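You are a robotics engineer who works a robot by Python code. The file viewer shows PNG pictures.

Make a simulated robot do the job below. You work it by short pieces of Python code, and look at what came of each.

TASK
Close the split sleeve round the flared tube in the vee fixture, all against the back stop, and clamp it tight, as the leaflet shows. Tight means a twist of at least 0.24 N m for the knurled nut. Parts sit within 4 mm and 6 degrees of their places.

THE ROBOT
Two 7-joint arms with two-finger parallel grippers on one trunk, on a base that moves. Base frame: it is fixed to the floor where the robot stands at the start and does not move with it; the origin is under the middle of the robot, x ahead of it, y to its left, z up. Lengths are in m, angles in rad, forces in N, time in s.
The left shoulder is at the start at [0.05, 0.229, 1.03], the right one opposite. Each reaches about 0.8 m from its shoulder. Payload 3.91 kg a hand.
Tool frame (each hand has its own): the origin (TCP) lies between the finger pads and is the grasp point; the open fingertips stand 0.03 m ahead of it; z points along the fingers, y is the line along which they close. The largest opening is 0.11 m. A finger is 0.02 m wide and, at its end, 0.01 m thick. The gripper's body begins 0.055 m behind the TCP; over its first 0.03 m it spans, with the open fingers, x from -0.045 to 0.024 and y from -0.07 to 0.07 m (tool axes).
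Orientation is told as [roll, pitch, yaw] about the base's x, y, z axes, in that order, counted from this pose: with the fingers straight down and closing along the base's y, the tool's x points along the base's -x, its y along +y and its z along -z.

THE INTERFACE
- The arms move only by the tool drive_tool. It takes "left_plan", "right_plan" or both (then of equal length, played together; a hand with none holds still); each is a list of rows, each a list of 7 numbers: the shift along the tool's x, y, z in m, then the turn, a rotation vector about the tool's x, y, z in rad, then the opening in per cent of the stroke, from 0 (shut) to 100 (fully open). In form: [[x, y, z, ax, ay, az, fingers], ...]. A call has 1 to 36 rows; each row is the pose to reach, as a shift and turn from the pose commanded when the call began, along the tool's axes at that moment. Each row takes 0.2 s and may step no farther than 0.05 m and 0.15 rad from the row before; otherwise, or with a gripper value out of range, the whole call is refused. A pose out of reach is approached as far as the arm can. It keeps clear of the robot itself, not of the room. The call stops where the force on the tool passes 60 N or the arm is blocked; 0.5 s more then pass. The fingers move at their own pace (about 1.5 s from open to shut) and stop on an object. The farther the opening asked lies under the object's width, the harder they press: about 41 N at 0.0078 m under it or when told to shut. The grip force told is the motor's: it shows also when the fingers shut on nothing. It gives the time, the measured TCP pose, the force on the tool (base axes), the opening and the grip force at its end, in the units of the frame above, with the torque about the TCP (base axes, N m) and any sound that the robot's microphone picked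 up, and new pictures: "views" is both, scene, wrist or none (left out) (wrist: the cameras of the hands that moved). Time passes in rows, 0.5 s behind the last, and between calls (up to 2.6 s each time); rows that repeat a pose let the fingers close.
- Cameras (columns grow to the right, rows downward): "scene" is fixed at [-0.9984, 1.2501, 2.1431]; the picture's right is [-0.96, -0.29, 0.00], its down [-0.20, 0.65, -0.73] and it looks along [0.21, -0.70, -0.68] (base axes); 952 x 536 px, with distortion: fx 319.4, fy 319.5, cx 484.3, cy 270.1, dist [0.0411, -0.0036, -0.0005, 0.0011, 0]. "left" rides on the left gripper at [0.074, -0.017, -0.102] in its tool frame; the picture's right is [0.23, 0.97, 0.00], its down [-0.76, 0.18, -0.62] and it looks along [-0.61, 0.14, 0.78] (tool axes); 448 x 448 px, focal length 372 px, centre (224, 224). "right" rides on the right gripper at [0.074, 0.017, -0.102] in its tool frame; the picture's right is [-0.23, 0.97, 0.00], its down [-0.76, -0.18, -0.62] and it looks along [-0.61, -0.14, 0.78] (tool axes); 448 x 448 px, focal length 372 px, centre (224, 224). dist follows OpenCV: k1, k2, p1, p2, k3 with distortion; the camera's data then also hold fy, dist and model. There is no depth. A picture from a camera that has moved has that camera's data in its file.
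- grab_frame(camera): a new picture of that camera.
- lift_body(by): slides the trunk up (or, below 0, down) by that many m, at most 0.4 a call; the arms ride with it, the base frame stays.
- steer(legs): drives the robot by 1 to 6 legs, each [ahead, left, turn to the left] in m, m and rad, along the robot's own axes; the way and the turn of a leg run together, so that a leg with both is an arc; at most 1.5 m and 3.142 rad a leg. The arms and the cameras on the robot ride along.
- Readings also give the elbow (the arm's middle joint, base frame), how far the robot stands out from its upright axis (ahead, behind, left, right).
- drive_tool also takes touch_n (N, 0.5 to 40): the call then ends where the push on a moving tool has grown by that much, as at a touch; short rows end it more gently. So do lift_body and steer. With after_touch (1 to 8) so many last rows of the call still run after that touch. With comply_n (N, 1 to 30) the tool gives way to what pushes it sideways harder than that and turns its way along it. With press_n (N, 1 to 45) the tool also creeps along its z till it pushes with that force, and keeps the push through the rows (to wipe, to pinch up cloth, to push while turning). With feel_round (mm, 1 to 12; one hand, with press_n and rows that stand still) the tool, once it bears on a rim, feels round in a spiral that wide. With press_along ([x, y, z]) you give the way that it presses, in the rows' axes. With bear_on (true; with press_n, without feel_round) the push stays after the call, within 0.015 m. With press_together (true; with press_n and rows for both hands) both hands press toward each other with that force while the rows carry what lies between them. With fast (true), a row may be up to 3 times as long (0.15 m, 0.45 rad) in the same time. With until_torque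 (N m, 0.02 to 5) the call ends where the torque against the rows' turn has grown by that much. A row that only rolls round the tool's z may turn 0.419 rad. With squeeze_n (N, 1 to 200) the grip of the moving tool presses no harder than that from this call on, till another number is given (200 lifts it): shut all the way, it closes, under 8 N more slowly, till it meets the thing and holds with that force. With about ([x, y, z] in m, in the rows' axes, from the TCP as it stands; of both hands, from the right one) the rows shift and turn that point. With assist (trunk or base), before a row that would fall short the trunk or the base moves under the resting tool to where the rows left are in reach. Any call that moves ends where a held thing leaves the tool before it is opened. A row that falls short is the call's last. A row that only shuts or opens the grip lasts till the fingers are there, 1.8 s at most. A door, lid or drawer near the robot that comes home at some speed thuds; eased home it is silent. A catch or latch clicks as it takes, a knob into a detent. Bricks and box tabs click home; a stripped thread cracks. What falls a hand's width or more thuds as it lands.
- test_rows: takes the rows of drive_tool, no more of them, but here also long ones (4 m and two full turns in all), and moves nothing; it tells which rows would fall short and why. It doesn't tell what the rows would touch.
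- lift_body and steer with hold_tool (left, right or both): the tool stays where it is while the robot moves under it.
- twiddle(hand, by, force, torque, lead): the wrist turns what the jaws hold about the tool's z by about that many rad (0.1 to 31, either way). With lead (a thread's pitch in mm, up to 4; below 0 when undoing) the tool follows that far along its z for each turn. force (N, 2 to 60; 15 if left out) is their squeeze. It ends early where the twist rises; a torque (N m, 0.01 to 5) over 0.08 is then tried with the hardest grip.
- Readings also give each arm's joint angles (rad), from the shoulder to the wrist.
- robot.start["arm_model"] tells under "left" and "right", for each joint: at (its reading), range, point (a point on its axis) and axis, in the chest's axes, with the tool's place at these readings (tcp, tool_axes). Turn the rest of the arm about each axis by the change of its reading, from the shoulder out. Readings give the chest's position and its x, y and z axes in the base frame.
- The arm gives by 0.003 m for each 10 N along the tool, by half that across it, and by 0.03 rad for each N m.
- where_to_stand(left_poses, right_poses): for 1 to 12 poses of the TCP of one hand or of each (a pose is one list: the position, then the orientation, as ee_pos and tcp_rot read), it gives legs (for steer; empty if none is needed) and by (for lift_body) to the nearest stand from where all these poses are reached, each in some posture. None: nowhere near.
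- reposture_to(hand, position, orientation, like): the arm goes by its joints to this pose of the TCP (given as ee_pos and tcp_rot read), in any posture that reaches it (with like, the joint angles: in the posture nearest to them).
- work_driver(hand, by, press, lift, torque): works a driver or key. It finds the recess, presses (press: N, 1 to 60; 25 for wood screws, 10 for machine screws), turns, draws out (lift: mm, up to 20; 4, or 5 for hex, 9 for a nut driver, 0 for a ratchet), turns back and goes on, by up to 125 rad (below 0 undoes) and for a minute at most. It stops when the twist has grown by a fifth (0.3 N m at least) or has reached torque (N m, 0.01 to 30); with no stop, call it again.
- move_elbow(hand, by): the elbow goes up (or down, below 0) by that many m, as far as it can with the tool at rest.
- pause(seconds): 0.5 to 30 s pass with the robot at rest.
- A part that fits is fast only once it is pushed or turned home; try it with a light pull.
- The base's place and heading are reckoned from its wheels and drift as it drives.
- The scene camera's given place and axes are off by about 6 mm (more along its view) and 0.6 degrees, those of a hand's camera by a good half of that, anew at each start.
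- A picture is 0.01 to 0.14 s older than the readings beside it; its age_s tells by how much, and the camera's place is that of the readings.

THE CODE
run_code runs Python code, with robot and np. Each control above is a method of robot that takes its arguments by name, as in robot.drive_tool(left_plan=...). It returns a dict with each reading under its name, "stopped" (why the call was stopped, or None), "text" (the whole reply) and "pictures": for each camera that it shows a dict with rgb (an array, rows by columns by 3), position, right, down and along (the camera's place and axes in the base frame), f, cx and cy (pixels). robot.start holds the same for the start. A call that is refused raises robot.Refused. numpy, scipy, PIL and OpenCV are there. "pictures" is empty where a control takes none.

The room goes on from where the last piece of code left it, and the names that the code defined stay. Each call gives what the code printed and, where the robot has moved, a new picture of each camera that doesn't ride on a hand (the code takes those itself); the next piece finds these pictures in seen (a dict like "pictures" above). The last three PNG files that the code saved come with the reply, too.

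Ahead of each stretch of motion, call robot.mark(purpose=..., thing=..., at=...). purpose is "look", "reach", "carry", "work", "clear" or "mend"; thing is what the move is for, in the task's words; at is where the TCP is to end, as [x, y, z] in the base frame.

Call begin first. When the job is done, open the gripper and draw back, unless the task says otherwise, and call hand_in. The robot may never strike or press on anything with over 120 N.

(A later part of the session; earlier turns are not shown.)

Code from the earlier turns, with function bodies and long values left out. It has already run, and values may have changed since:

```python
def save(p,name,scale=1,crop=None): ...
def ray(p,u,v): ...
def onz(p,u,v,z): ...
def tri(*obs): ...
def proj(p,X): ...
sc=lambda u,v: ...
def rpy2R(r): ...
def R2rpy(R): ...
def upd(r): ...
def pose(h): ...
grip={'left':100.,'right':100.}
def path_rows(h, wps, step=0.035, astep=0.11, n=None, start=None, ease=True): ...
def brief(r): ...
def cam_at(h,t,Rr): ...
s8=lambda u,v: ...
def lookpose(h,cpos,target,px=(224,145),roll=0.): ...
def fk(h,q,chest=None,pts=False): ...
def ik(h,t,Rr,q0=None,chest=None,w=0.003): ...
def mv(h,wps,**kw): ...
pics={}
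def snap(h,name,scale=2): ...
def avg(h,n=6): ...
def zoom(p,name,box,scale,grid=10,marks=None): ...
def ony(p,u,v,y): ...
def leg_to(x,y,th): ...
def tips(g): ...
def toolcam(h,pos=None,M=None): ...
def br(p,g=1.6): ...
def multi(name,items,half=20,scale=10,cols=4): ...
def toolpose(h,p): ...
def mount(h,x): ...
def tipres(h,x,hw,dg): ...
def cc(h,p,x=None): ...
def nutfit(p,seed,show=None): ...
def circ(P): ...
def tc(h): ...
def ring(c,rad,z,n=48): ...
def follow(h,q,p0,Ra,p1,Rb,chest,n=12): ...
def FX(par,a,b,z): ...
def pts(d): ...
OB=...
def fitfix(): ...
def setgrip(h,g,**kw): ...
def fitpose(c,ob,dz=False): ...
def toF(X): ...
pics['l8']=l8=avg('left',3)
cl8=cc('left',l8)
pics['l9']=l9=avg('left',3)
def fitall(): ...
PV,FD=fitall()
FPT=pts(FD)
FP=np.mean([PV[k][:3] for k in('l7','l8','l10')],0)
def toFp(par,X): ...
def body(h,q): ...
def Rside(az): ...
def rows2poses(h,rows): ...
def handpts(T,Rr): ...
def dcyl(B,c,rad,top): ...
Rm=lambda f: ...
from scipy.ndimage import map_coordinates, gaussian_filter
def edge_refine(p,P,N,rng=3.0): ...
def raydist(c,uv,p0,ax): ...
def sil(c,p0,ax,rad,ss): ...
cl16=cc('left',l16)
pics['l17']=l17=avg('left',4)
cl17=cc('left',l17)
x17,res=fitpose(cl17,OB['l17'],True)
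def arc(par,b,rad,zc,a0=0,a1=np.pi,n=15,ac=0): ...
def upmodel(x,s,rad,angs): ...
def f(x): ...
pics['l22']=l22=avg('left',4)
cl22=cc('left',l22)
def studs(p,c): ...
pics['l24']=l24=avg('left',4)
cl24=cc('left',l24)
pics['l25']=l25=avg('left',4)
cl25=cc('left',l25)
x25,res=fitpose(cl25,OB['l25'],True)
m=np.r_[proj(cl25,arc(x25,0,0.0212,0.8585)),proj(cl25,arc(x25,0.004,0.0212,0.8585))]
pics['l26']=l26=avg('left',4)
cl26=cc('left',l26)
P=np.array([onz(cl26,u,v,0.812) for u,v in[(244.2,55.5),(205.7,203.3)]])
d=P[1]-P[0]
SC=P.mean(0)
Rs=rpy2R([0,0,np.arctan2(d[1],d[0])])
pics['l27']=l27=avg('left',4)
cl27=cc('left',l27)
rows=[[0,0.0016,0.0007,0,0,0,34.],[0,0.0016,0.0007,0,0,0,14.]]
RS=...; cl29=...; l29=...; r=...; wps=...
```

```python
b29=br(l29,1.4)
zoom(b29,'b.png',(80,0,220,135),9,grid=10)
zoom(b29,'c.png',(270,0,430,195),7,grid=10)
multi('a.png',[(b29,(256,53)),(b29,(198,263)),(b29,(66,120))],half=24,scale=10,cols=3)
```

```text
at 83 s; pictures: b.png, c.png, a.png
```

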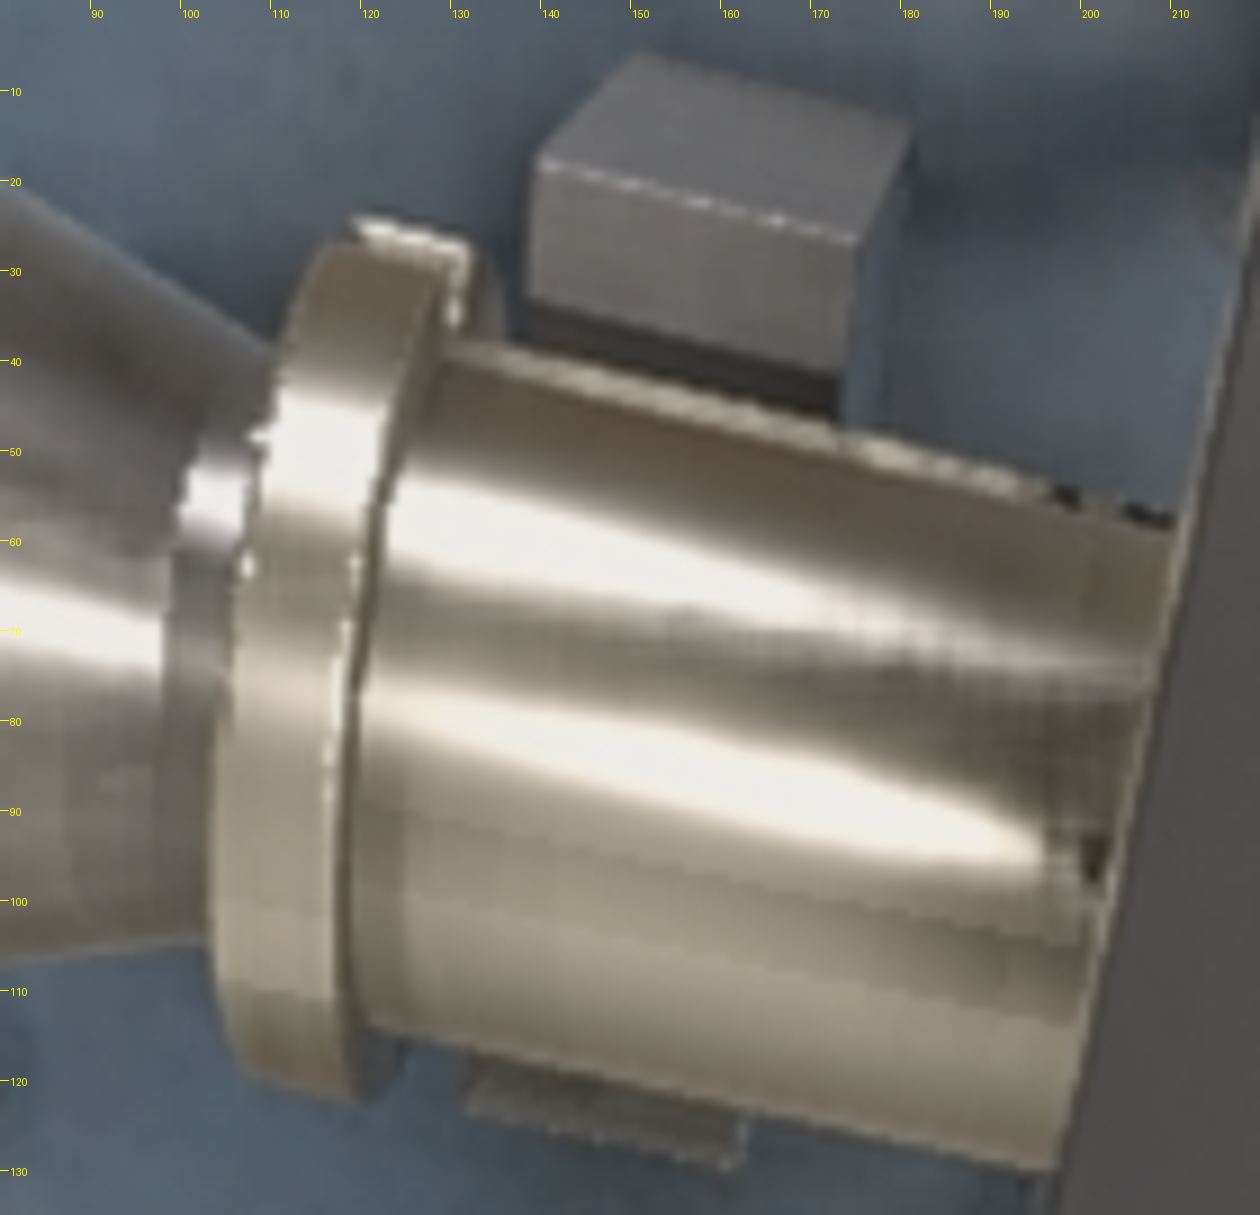

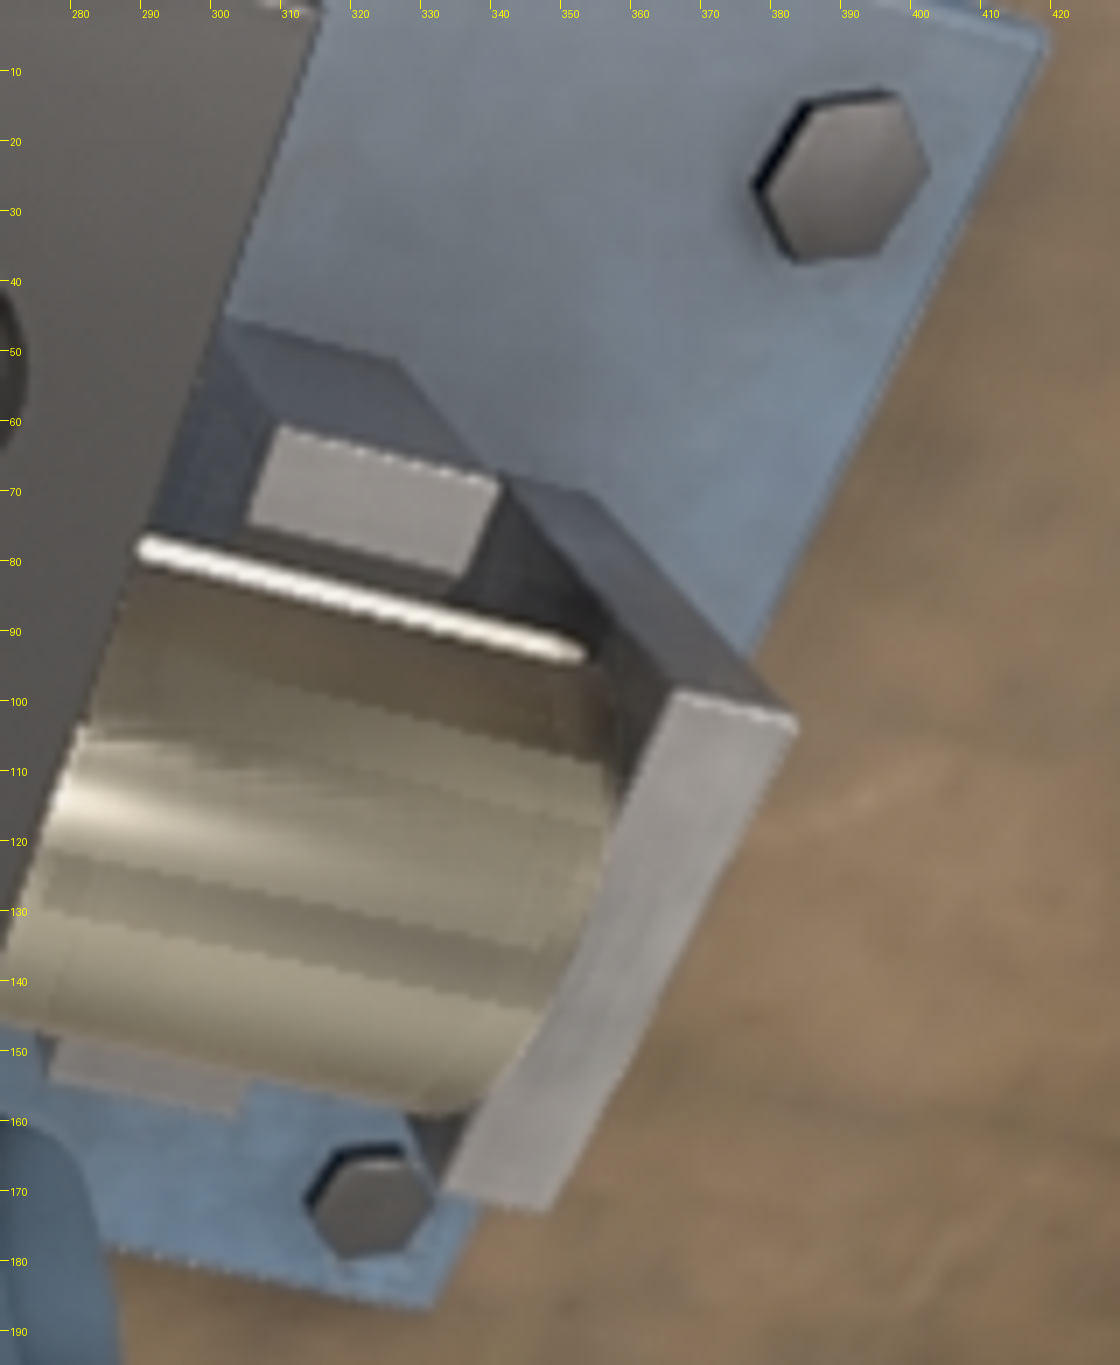

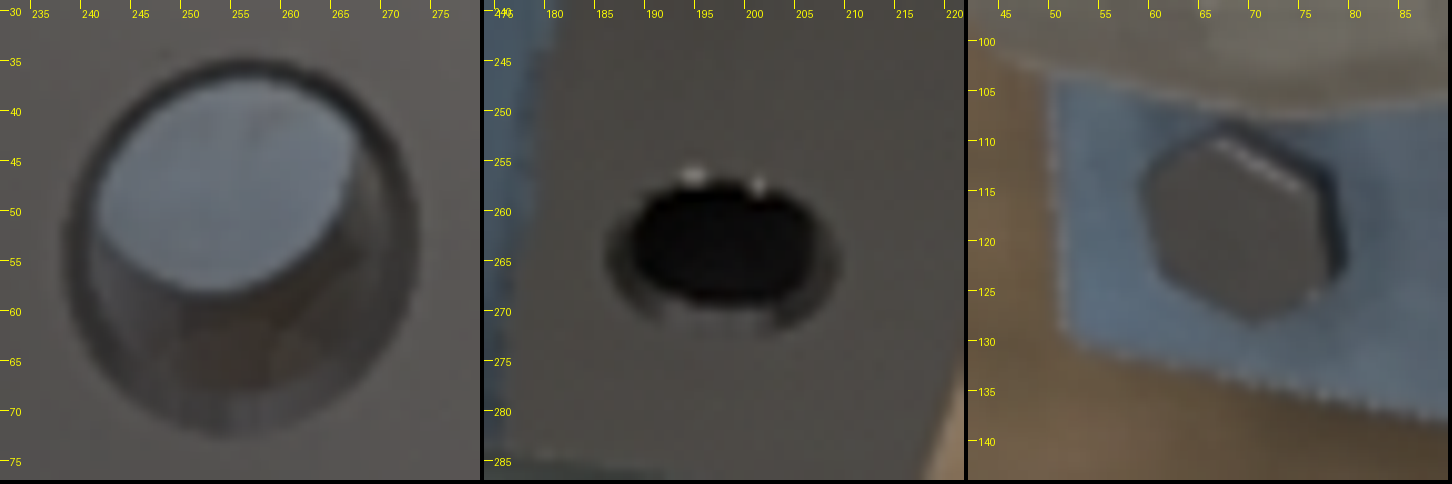

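```python
OB['l29']=dict(v2rN=(139.7,17.3),v2lN=(175.6,26.3),v2rn=(138.5,32.5),v2ln=(173.6,41.2),v2rF=(131.3,123),v2lF=(162,130),v1rN=(310,60.6),v1lN=(341.5,68.5),v1rn=(305,74.2),v1ln=(335.7,82.2),v1rF=(276.5,154.2),v1lF=(303.7,159.5),sNi=(366.5,98),sNo=(384.3,102.6),sFi=(332.8,169.8),sFo=(348.2,173.2),bNL=(391,25.5),bFL=(323,172.7),bFR=(68.5,120),pFR=(51,130.3),pFL=(331.5,187),pNL=(420,6),v1lB=(327,51.3),v2rB=(151,5.5),v2lB=(181.3,13.5))
x29,res=fitpose(cl29,OB['l29'],True); print(x29,res.std())
eb=np.array([np.sin(x29[2]),-np.cos(x29[2]),0]); ax0=FX(x29,0,0,0.8584)+[0,0,x29[3]]
far=edge_refine(l29,np.array([(128,115.3),(170,124.5),(180,126.6),(190,129),(310,155),(320,157.3)]),[[-.2,1]]*6,2)
print('far sil',[round(raydist(cl29,uv,ax0,eb),4) for uv in far])
print('near outer',[round(raydist(cl29,uv,ax0,eb),4) for uv in [(140,39.3),(180,48.7),(295,77.2),(340,88.6)]])
print('near inner',[round(raydist(cl29,uv,ax0,eb),4) for uv in [(140,42.3),(180,52),(295,80.7),(340,92)]])
print('collar far, near lower, near upper',[round(raydist(cl29,uv,ax0,eb),4) for uv in [(113,121.3),(125,24.7),(122,27.7)]])
print('flare',[round(raydist(cl29,uv,ax0,eb),4) for uv in [(65,16.5),(60,105)]])
for nm,uv in dict(lowerCollarIn=(132.3,27),lowerCollarOut=(119,23.7),upperCollarIn=(129,29.3),upperCollarOut=(115.7,27),lowerEnd=(354,93)).items():
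    print(nm,[toFp(x29,onz(cl29,*uv,z)) for z in(0.857,0.861)])
HZ=0.0210
for zt in(0.020,0.021,0.022):
    Hh=np.array([onz(tc('left'),u,v,zt) for u,v in[(256,53.7),(197.8,264.7)]]); print(zt,Hh[:,:2],np.linalg.norm(Hh[0]-Hh[1]))
t,Rr=toolpose('left',l29)
print([Rr.T@(FX(x29,*FPT[k])+[0,0,x29[3]]-t) for k in('tN','tF')],R2rpy(Rr))
```

```text
[0.7709 0.0172 0.1032 0.0008] 0.4191311200678185
far sil [np.float64(0.0213), np.float64(0.0214), np.float64(0.0214), np.float64(0.0213), np.float64(0.0206), np.float64(0.0205)]
near outer [np.float64(0.021), np.float64(0.0212), np.float64(0.0211), np.float64(0.021)]
near inner [np.float64(0.0195), np.float64(0.0195), np.float64(0.0193), np.float64(0.0191)]
collar far, near lower, near upper [np.float64(0.0264), np.float64(0.0263), np.float64(0.0245)]
flare [np.float64(0.0231), np.float64(0.0236)]
lowerCollarIn [array([-0.0263,  0.1337,  0.8562]), array([-0.0272,  0.133 ,  0.8602])]
lowerCollarOut [array([-0.0263,  0.1408,  0.8562]), array([-0.0272,  0.14  ,  0.8602])]
upperCollarIn [array([-0.0247,  0.1354,  0.8562]), array([-0.0257,  0.1346,  0.8602])]
upperCollarOut [array([-0.0242,  0.1425,  0.8562]), array([-0.0252,  0.1416,  0.8602])]
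lowerEnd [array([-0.0206,  0.0015,  0.8562]), array([-0.0216,  0.0031,  0.8602])]
0.02 [[ 0.0492  0.0003]
 [-0.0454  0.    ]] 0.09463877284268739
0.021 [[ 0.049   0.0004]
 [-0.0464  0.0002]] 0.09540482963630748
0.022 [[ 0.0488  0.0005]
 [-0.0474  0.0003]] 0.09617088642992754
[array([ 0.0466, -0.0027,  0.0643]), array([-0.0495, -0.0021,  0.0639])] [-0.0027  0.0032  0.0975]
at 83 s; pictures: none, as the robot has not moved
```

```python
def infix(c,par):
    th=par[2]; M=np.array([[np.cos(th),np.sin(th),0],[np.sin(th),-np.cos(th),0],[0,0,1]])
    q=dict(c); q['position']=toFp(par,c['position'])
    for k in('right','down','along'): q[k]=M@np.array(c[k])
    return q
x16=np.array([0.7712,0.0192,0.1005,0.0019])
F16,F17,F25,F29=infix(cl16,x16),infix(cl17,x17),infix(cl25,x25),infix(cl29,x29)
multi('a.png',[(br(l25,1.5),(274,14)),(br(l17,1.2),(272,26)),(br(l29,1.2),(124,30)),(br(l25,1.8),(216,186)),(br(l25,1.8),(175,180)),(br(l29,1.6),(352,96))],half=14,scale=18,cols=3)
print('lower near in',tri((F17,275.8,33.3),(F29,132.3,27),(F16,303,121.5)))
print('lower near out',tri((F17,278.7,21.7),(F29,119,23.7),(F16,309.3,104.7)))
print('upper near in',tri((F25,276,19.5),(F29,129,29.3)))
print('upper near out',tri((F25,279.3,8.3),(F29,115.7,27)))
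```

```text
lower near in (array([-0.0264,  0.1338,  0.8564]), [0.0003186867491514426, 0.00019212030371742097, 0.000148770920344833])
lower near out (array([-0.0262,  0.1406,  0.8566]), [0.00012503934833601836, 0.00015717726981355173, 5.205774869981575e-05])
upper near in (array([-0.0259,  0.134 ,  0.862 ]), [0.00038203505887934327, 0.0003820350588793231])
upper near out (array([-0.0257,  0.1405,  0.8635]), [0.00044184353498859697, 0.00044184353498863784])
at 83 s; pictures: a.png
```

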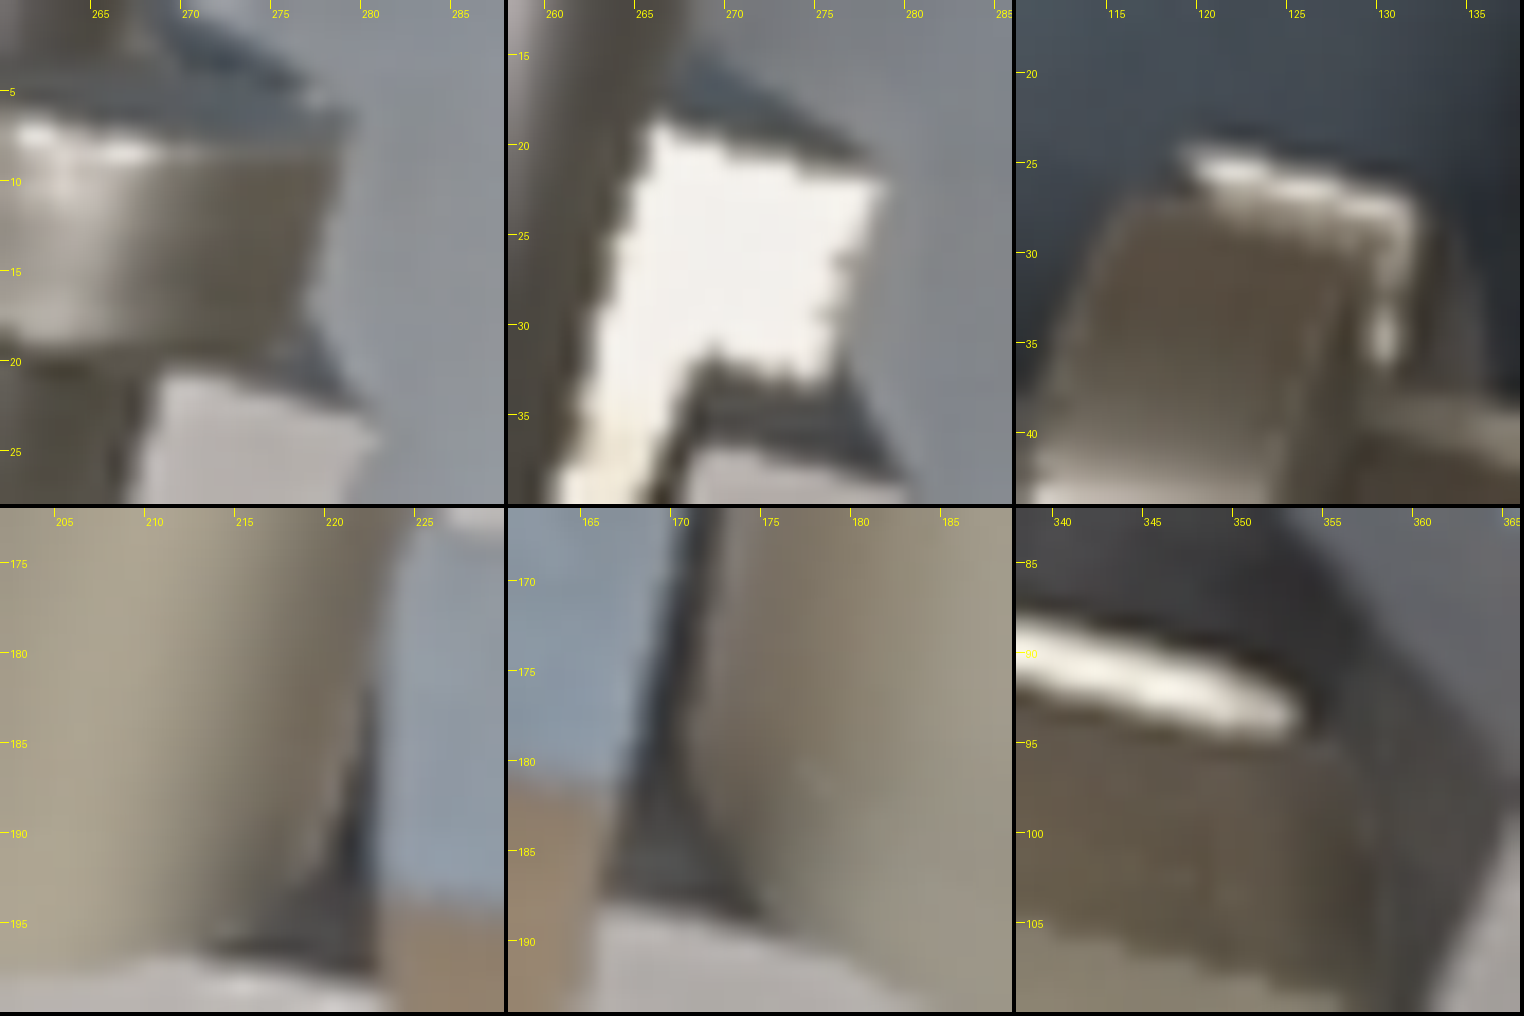

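```python
print('upper near in',tri((F25,276.3,18.3),(F29,128,29.7)),'out',tri((F25,279.5,6.2),(F29,115.5,27)))
def rel(h,d,rv=(0,0,0),n=3,g=None,hold=0,**kw):
    g=grip[h] if g is None else g
    rows=[[float(x*k/n) for x in list(d)+list(rv)]+[float(g)] for k in range(1,n+1)]; rows+=[rows[-1]]*hold
    r=upd(robot.drive_tool(**{h+'_plan':rows},**kw)); grip[h]=g; brief(r); return r
r=rel('left',(-0.0023,-0.0028,0.026),(0,0,-0.008),n=3)
pics['l30']=l30=avg('left',4); cl30=cc('left',l30); b30=br(l30,1.4)
allm=proj(cl30,np.array([FX(x29,*v)+[0,0,x29[3]] for k,v in FPT.items()]))
zoom(b30,'a.png',(0,0,448,330),3,grid=20,marks=allm)
multi('b.png',[(b30,(256,53),allm),(b30,(198,263),allm),(b30,(385,115),allm),(b30,(345,195),allm),(b30,(140,35),allm),(b30,(330,75),allm)],half=24,scale=10,cols=3)
```

```text
upper near in (array([-0.0257,  0.1346,  0.8622]), [0.00022356127077532295, 0.00022356127077533385]) out (array([-0.0255,  0.1412,  0.8619]), [0.00012947577260699687, 0.0001294757726070474])
stopped: None t 84.3
left [0.7812, -0.0648, 0.95] [-0.001, 0.0, 0.107] F [-0.1, -0.2, -2.8] T [0.0, 0.02, 0.0] gap 0.0255 gf 40.7 q [1.557, 0.391, -1.415, 2.096, -1.506, 1.703, -1.323]
right [0.7703, -0.4466, 1.1685] [0.0, 0.003, -0.004] F [-0.5, -1.4, -1.2] T [-0.02, 0.01, 0.01] gap 0.0309 gf 40.8 q [2.861, 1.189, -2.187, 1.897, -0.955, 2.007, -2.436]
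left joints allow a turn about the tool's z of [1.571, -4.363]
at 84 s; pictures: scene, a.png, b.png
```

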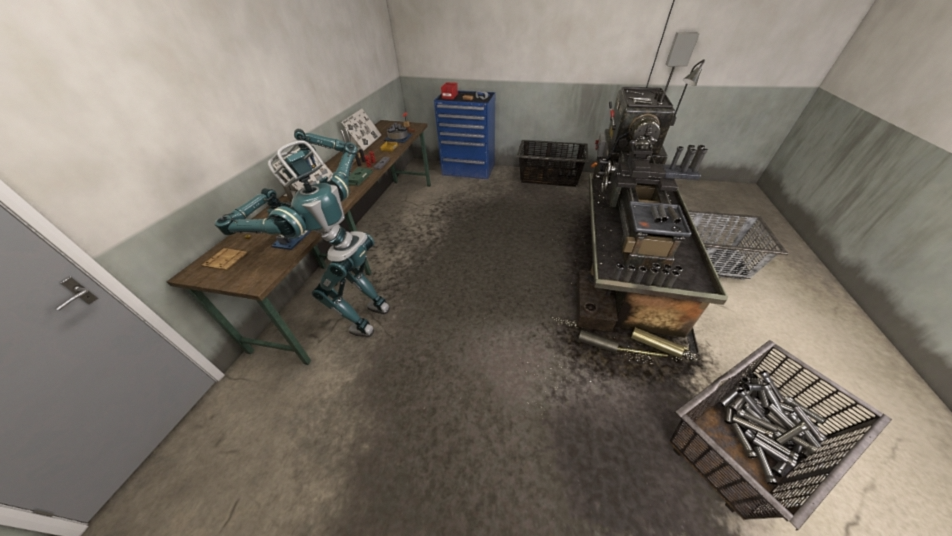

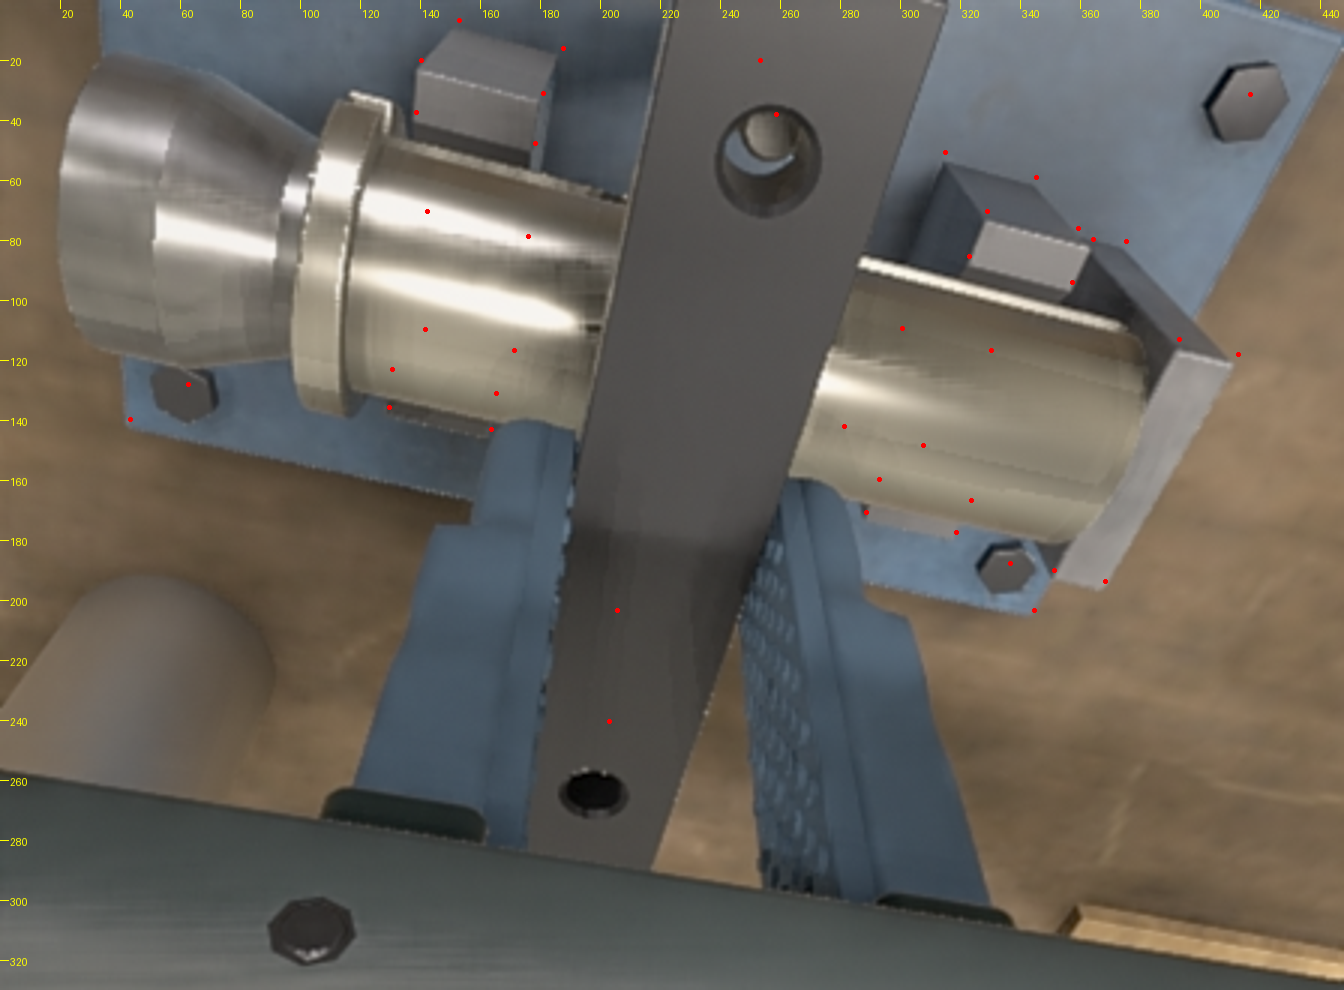

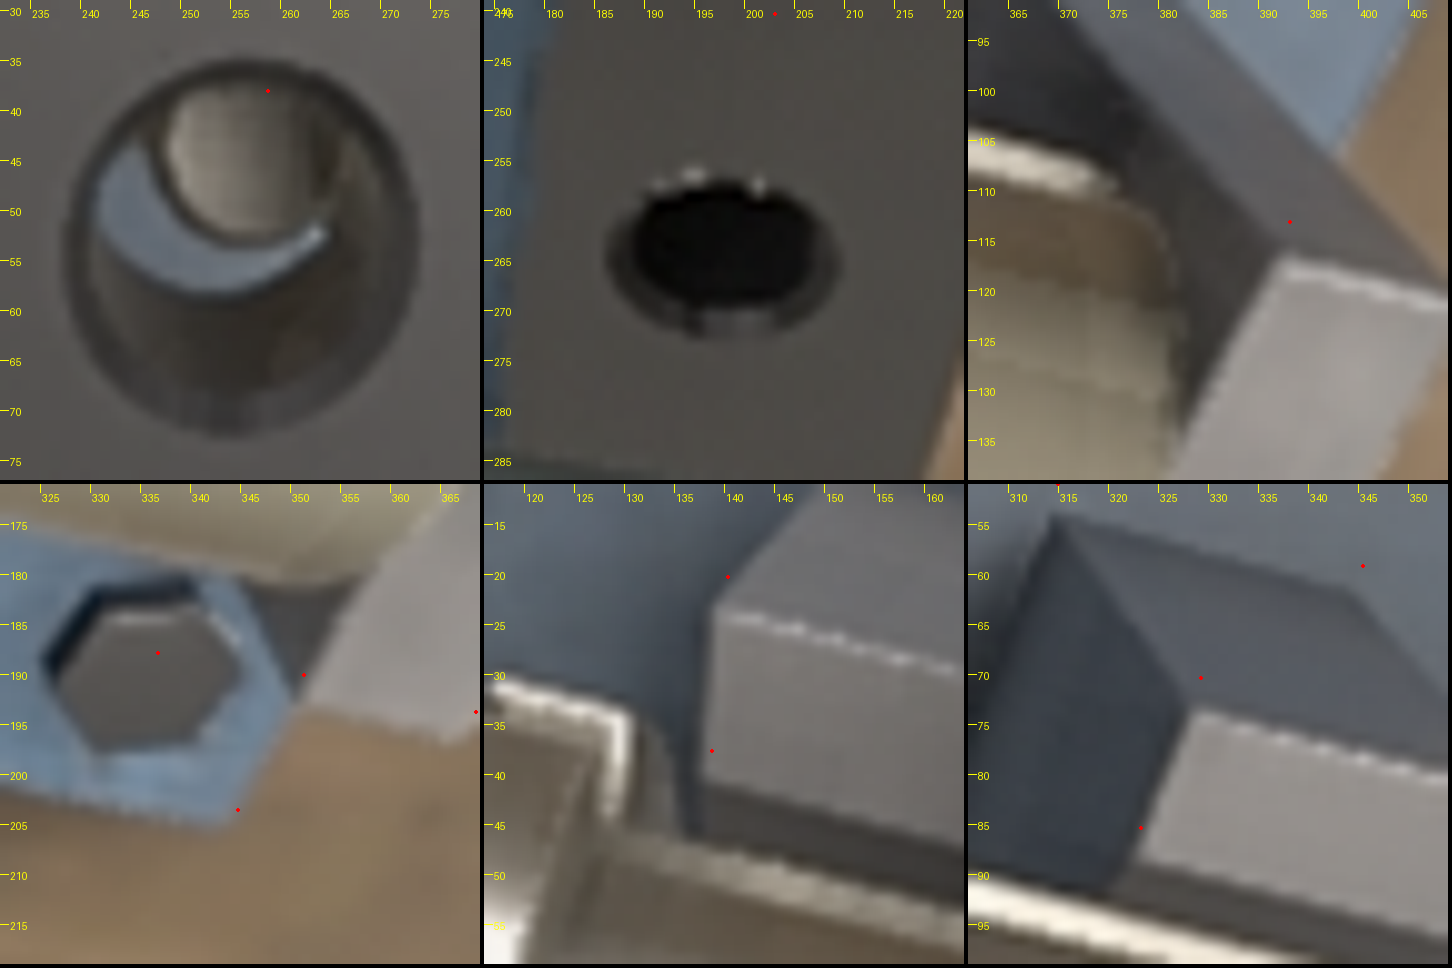

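```python
OB['l30']=dict(tN=(256.7,43),sNi=(392.2,116.3),sFi=(350.8,192.7),sFo=(366.8,196.8),bFL=(335.7,190.3),pFL=(343.5,205),v2rN=(139.1,23),v2rn=(137.7,40),v1rN=(328.3,73.2),v1rn=(322.6,88),v1rB=(314.5,53.8),v1lB=(344.3,61.5),pFR=(41.3,142),bFR=(60.5,131))
x30,res=fitpose(cl30,OB['l30'],True); print(x30,res)
t,Rr=toolpose('left',l30)
ST=np.array([Rr.T@(FX(x30,*FPT[k])+[0,0,x30[3]]-t) for k in('tN','tF')]); print(ST)
Hh=np.array([onz(tc('left'),u,v,0.0218) for u,v in[(256,53.7),(197.8,264.7)]]); print(Hh)
print('near stud direct',onz(tc('left'),256.7,43,ST[0,2]))
d=(ST-Hh).mean(0); ang=np.arctan2(*(ST[0]-ST[1])[[1,0]])-np.arctan2(*(Hh[0]-Hh[1])[[1,0]]); print(d,ang)
```

```text
[0.7722 0.0168 0.1016 0.0023] [ 0.2 -0.8 -0.   0.2 -0.5  0.4  0.7  0.   0.1 -0.1  0.3  0.8 -0.4  0.
 -0.6  0.4 -0.2  0.2 -0.5  0.3 -0.5 -0.3  0.3  0.3  0.7 -0.2  0.8 -0.7
  0. ]
[[ 0.0491  0.0018  0.0369]
 [-0.047   0.0012  0.0367]]
[[ 0.0488  0.0005  0.0218]
 [-0.0472  0.0003  0.0218]]
near stud direct [0.0488 0.0018 0.0369]
[0.0003 0.0011 0.015 ] 0.003820251006802624
at 84 s; pictures: none, as the robot has not moved
```

```python
rows=[[0.0002,0.0011,0.0005,0,0,0.003,14.]]+[[0.0002,0.0011,float(z),0,0,0.003,14.] for z in [0.002,0.004,0.006,0.009,0.013,0.018,0.023,0.028,0.031,0.033,0.035,0.037,0.039,0.041]]
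z0=pose('left')[0][2]
r=upd(robot.drive_tool(left_plan=rows,touch_n=5)); brief(r); print(z0-pose('left')[0][2],toF(pose('left')[0]))
pics['l31']=l31=avg('left',4); save(br(l31,1.3),'a.png',2)
```

```text
stopped: stopped in row 14 (left hand): the force on the tool changed by as much as was asked; the commanded pose now lies on the row's line, as far along as the tool got t 87.6
left [0.7798, -0.0645, 0.9171] [-0.007, -0.006, 0.107] F [-0.3, 1.2, -1.3] T [0.0, -0.06, 0.01] gap 0.0255 gf 40.4 q [1.497, 0.401, -1.477, 2.114, -1.599, 1.658, -1.325]
right [0.7701, -0.4466, 1.1684] [0.0, 0.003, -0.004] F [-0.2, -0.4, -1.1] T [0.01, 0.02, -0.01] gap 0.0309 gf 41.0 q [2.861, 1.189, -2.187, 1.897, -0.955, 2.007, -2.436]
left joints allow a turn about the tool's z of [1.571, -4.363]
stopped in row 14 (left hand) the force on the tool changed by as much as was asked; the commanded pose now lies on the row's line, as far along as the tool got
0.03289999999999993 [0.0004 0.0829 0.9171]
at 88 s; pictures: scene, a.png
```

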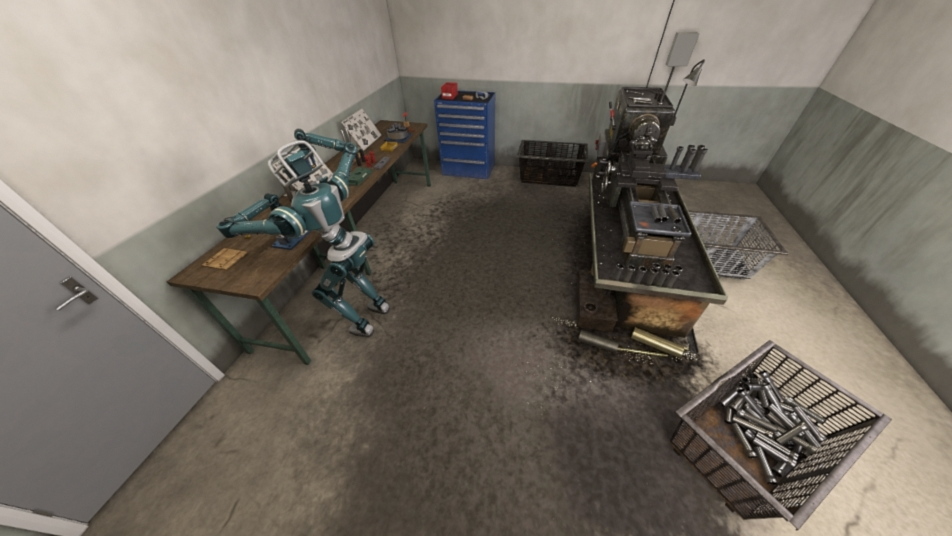

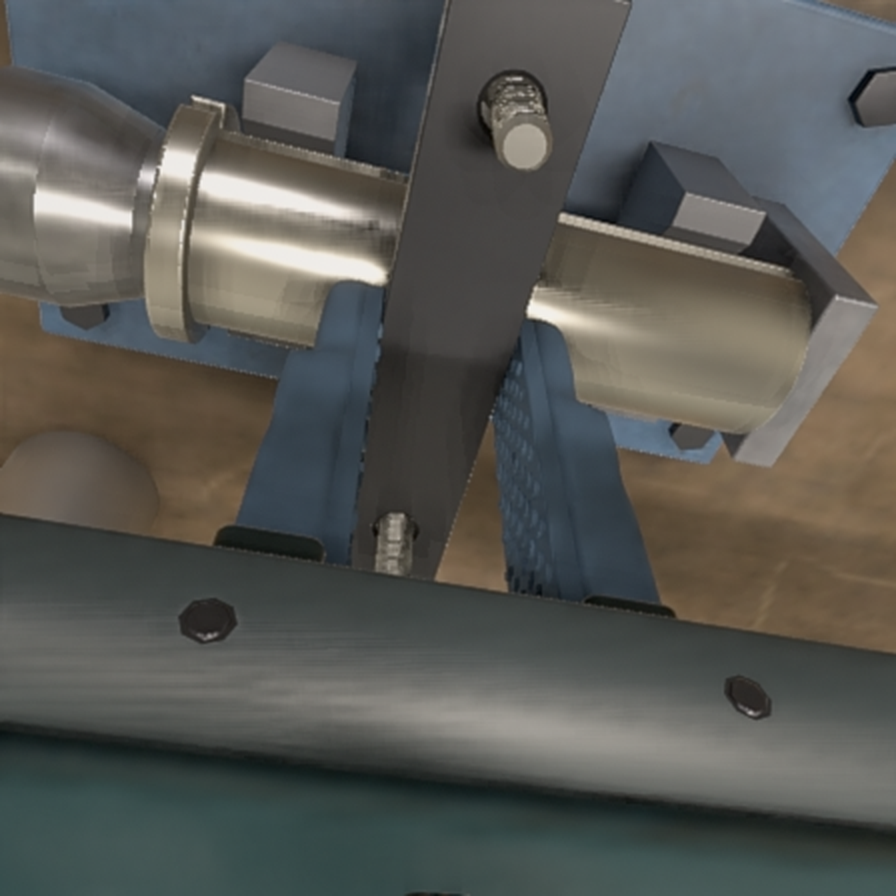

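```python
robot.mark(purpose='clear',thing='clamp strap',at=FX(FP,0,0.081,0.99).tolist())
rows=[[0,0,0,0,0,0,34.]]; grip['left']=34.
rows+=path_rows('left',[(FX(FP,0,0.082,0.96),RS,38),(FX(FP,0.0,0.075,1.0),RS,50)],step=0.025)
r=upd(robot.drive_tool(left_plan=rows)); grip['left']=50.; brief(r)
pics['l32']=l32=avg('left',4); cl32=cc('left',l32)
zoom(br(l32,1.3),'a.png',(40,0,400,260),4,grid=20,marks=proj(cl32,np.array([FX(FP,*v) for k,v in FPT.items()])))
zoom(br(l9,1.2),'b.png',(360,160,448,280),10); 
def profile(p,c,par,key):
    base=FX(par,*FPT[key])+[0,0,par[3]]; zs=np.linspace(-0.030,-0.002,281)
    v=c['position']-base; v[2]=0; v/=np.linalg.norm(v)
    uv=proj(c,base+0.004*v+np.outer(zs,[0,0,1])); g=map_coordinates(p['rgb'].mean(2),[uv[:,1]-.5,uv[:,0]-.5],order=3)
    g=g-gaussian_filter(g,30); ps=np.arange(0.8,4.1,0.02); A=[abs(np.sum(g*np.hanning(len(g))*np.exp(2j*np.pi*zs*1000/q))) for q in ps]
    k=np.argsort(A)[::-1]; return ps[k[0]],round(max(A)/np.median(A),1)
x22,_=fitpose(cl22,dict(tF=(55.3,150),tN=(390.5,217),wF=(90,103.5),wN=(360.3,162.7)),True)
x24,_=fitpose(cl24,dict(tF=(49.5,155),tN=(411.5,227.5),wF=(87.5,102.5),wN=(376.5,167.3)),True)
for p,c,par in((l22,cl22,x22),(l24,cl24,x24),(l8,cl8,PV['l8'])): print(profile(p,c,par,'tN'),profile(p,c,par,'tF'))
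```

```text
stopped: None t 89.2
left [0.7803, -0.0578, 0.9996] [0.001, 0.005, 0.099] F [0.9, -0.8, 0.8] T [0.0, 0.01, 0.01] gap 0.0553 gf 0.1 q [1.658, 0.405, -1.346, 2.08, -1.367, 1.754, -1.337]
right [0.7701, -0.4466, 1.1683] [0.0, 0.003, -0.004] F [0.9, 0.6, -1.1] T [0.0, 0.0, -0.01] gap 0.0309 gf 41.0 q [2.859, 1.19, -2.189, 1.901, -0.958, 2.005, -2.436]
left joints allow a turn about the tool's z of [1.571, -5.411]
(np.float64(4.080000000000003), np.float64(3.3)) (np.float64(1.2400000000000004), np.float64(3.1))
(np.float64(4.080000000000003), np.float64(3.4)) (np.float64(3.6400000000000023), np.float64(1.7))
(np.float64(4.080000000000003), np.float64(3.1)) (np.float64(4.080000000000003), np.float64(2.4))
at 89 s; pictures: scene, a.png, b.png
```

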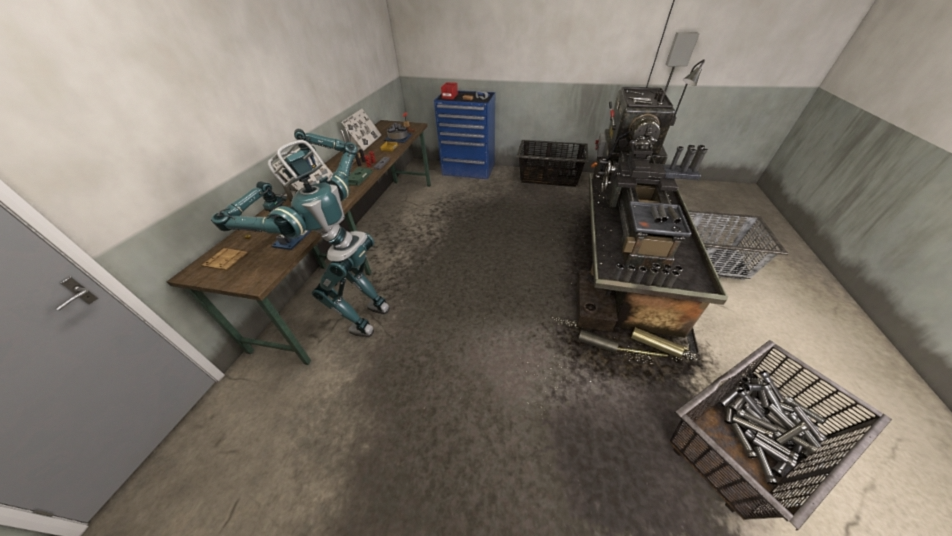

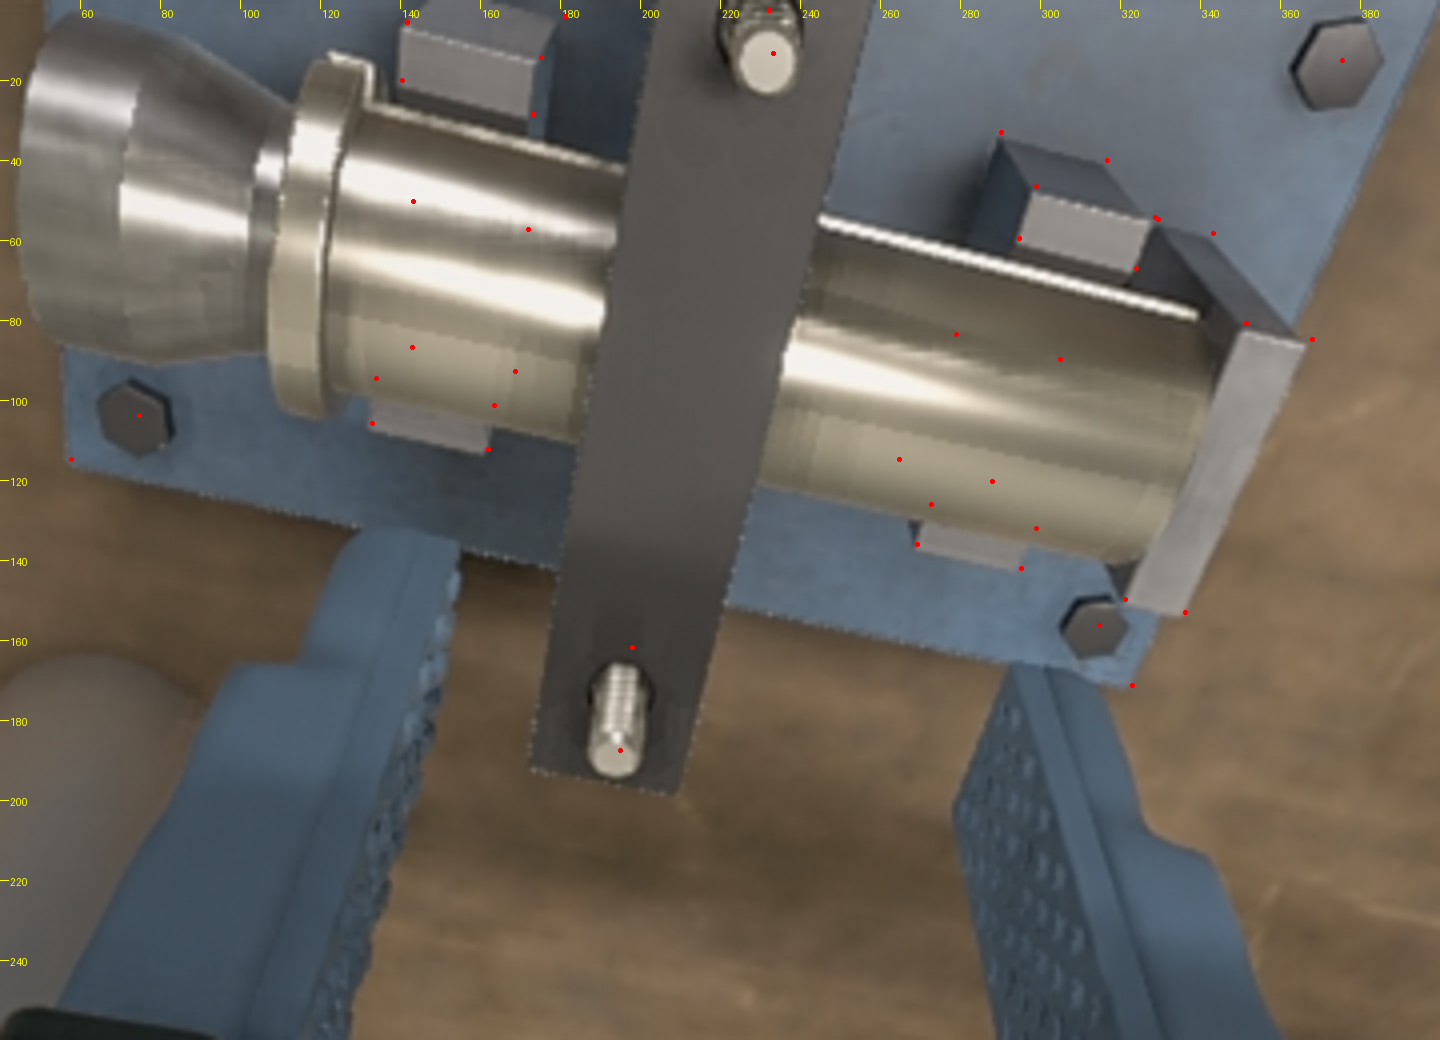

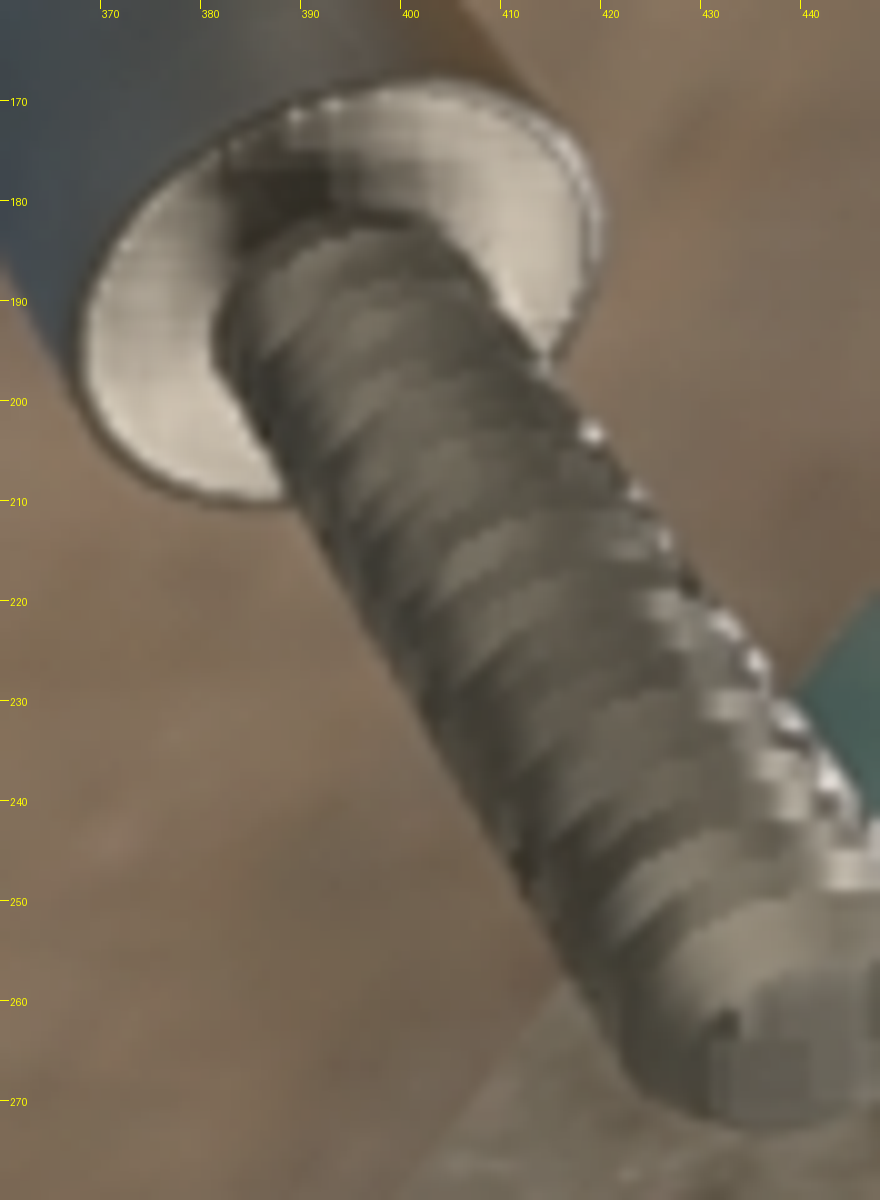

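```python
robot.mark(purpose='reach',thing='first knurled nut',at=[1.067,0.018,0.835])
Rn1=rpy2R([0,0,0.1])
wps=[([0.95,0.0,1.0],Rn1,48),([1.062,0.018,0.90],Rn1,45)]
print(robot.test_rows(left_plan=path_rows('left',wps+[([1.07,0.018,0.834],Rn1,45)]))['text'])
r=mv('left',wps); print(r['left_elbow'],r['right_elbow'])
pics['l33']=l33=avg('left',4); cl33=cc('left',l33)
m=proj(cl33,[1.067,0.018,0.815]); print(m)
zoom(br(l33,1.3),'a.png',(140,60,320,220),6,grid=10,marks=m)
```

```text
every row is in reach
stopped: None t 91.8
left [1.0607, 0.0188, 0.8993] [-0.001, 0.003, 0.102] F [0.5, 0.4, 0.0] T [0.02, 0.0, -0.01] gap 0.0498 gf 0.0 q [1.529, 0.255, -1.531, 0.925, -1.618, 1.573, -2.37]
right [0.77, -0.4465, 1.1686] [0.0, 0.003, -0.004] F [-0.1, -0.3, -0.6] T [-0.01, 0.02, 0.02] gap 0.0309 gf 41.2 q [2.859, 1.194, -2.19, 1.906, -0.96, 2.004, -2.435]
left joints allow a turn about the tool's z of [0.524, -5.411]
[0.8129, 0.1891, 1.0893] [0.5549, -0.6037, 1.2225]
[[214.1586 128.9973]]
at 92 s; pictures: scene, a.png
```

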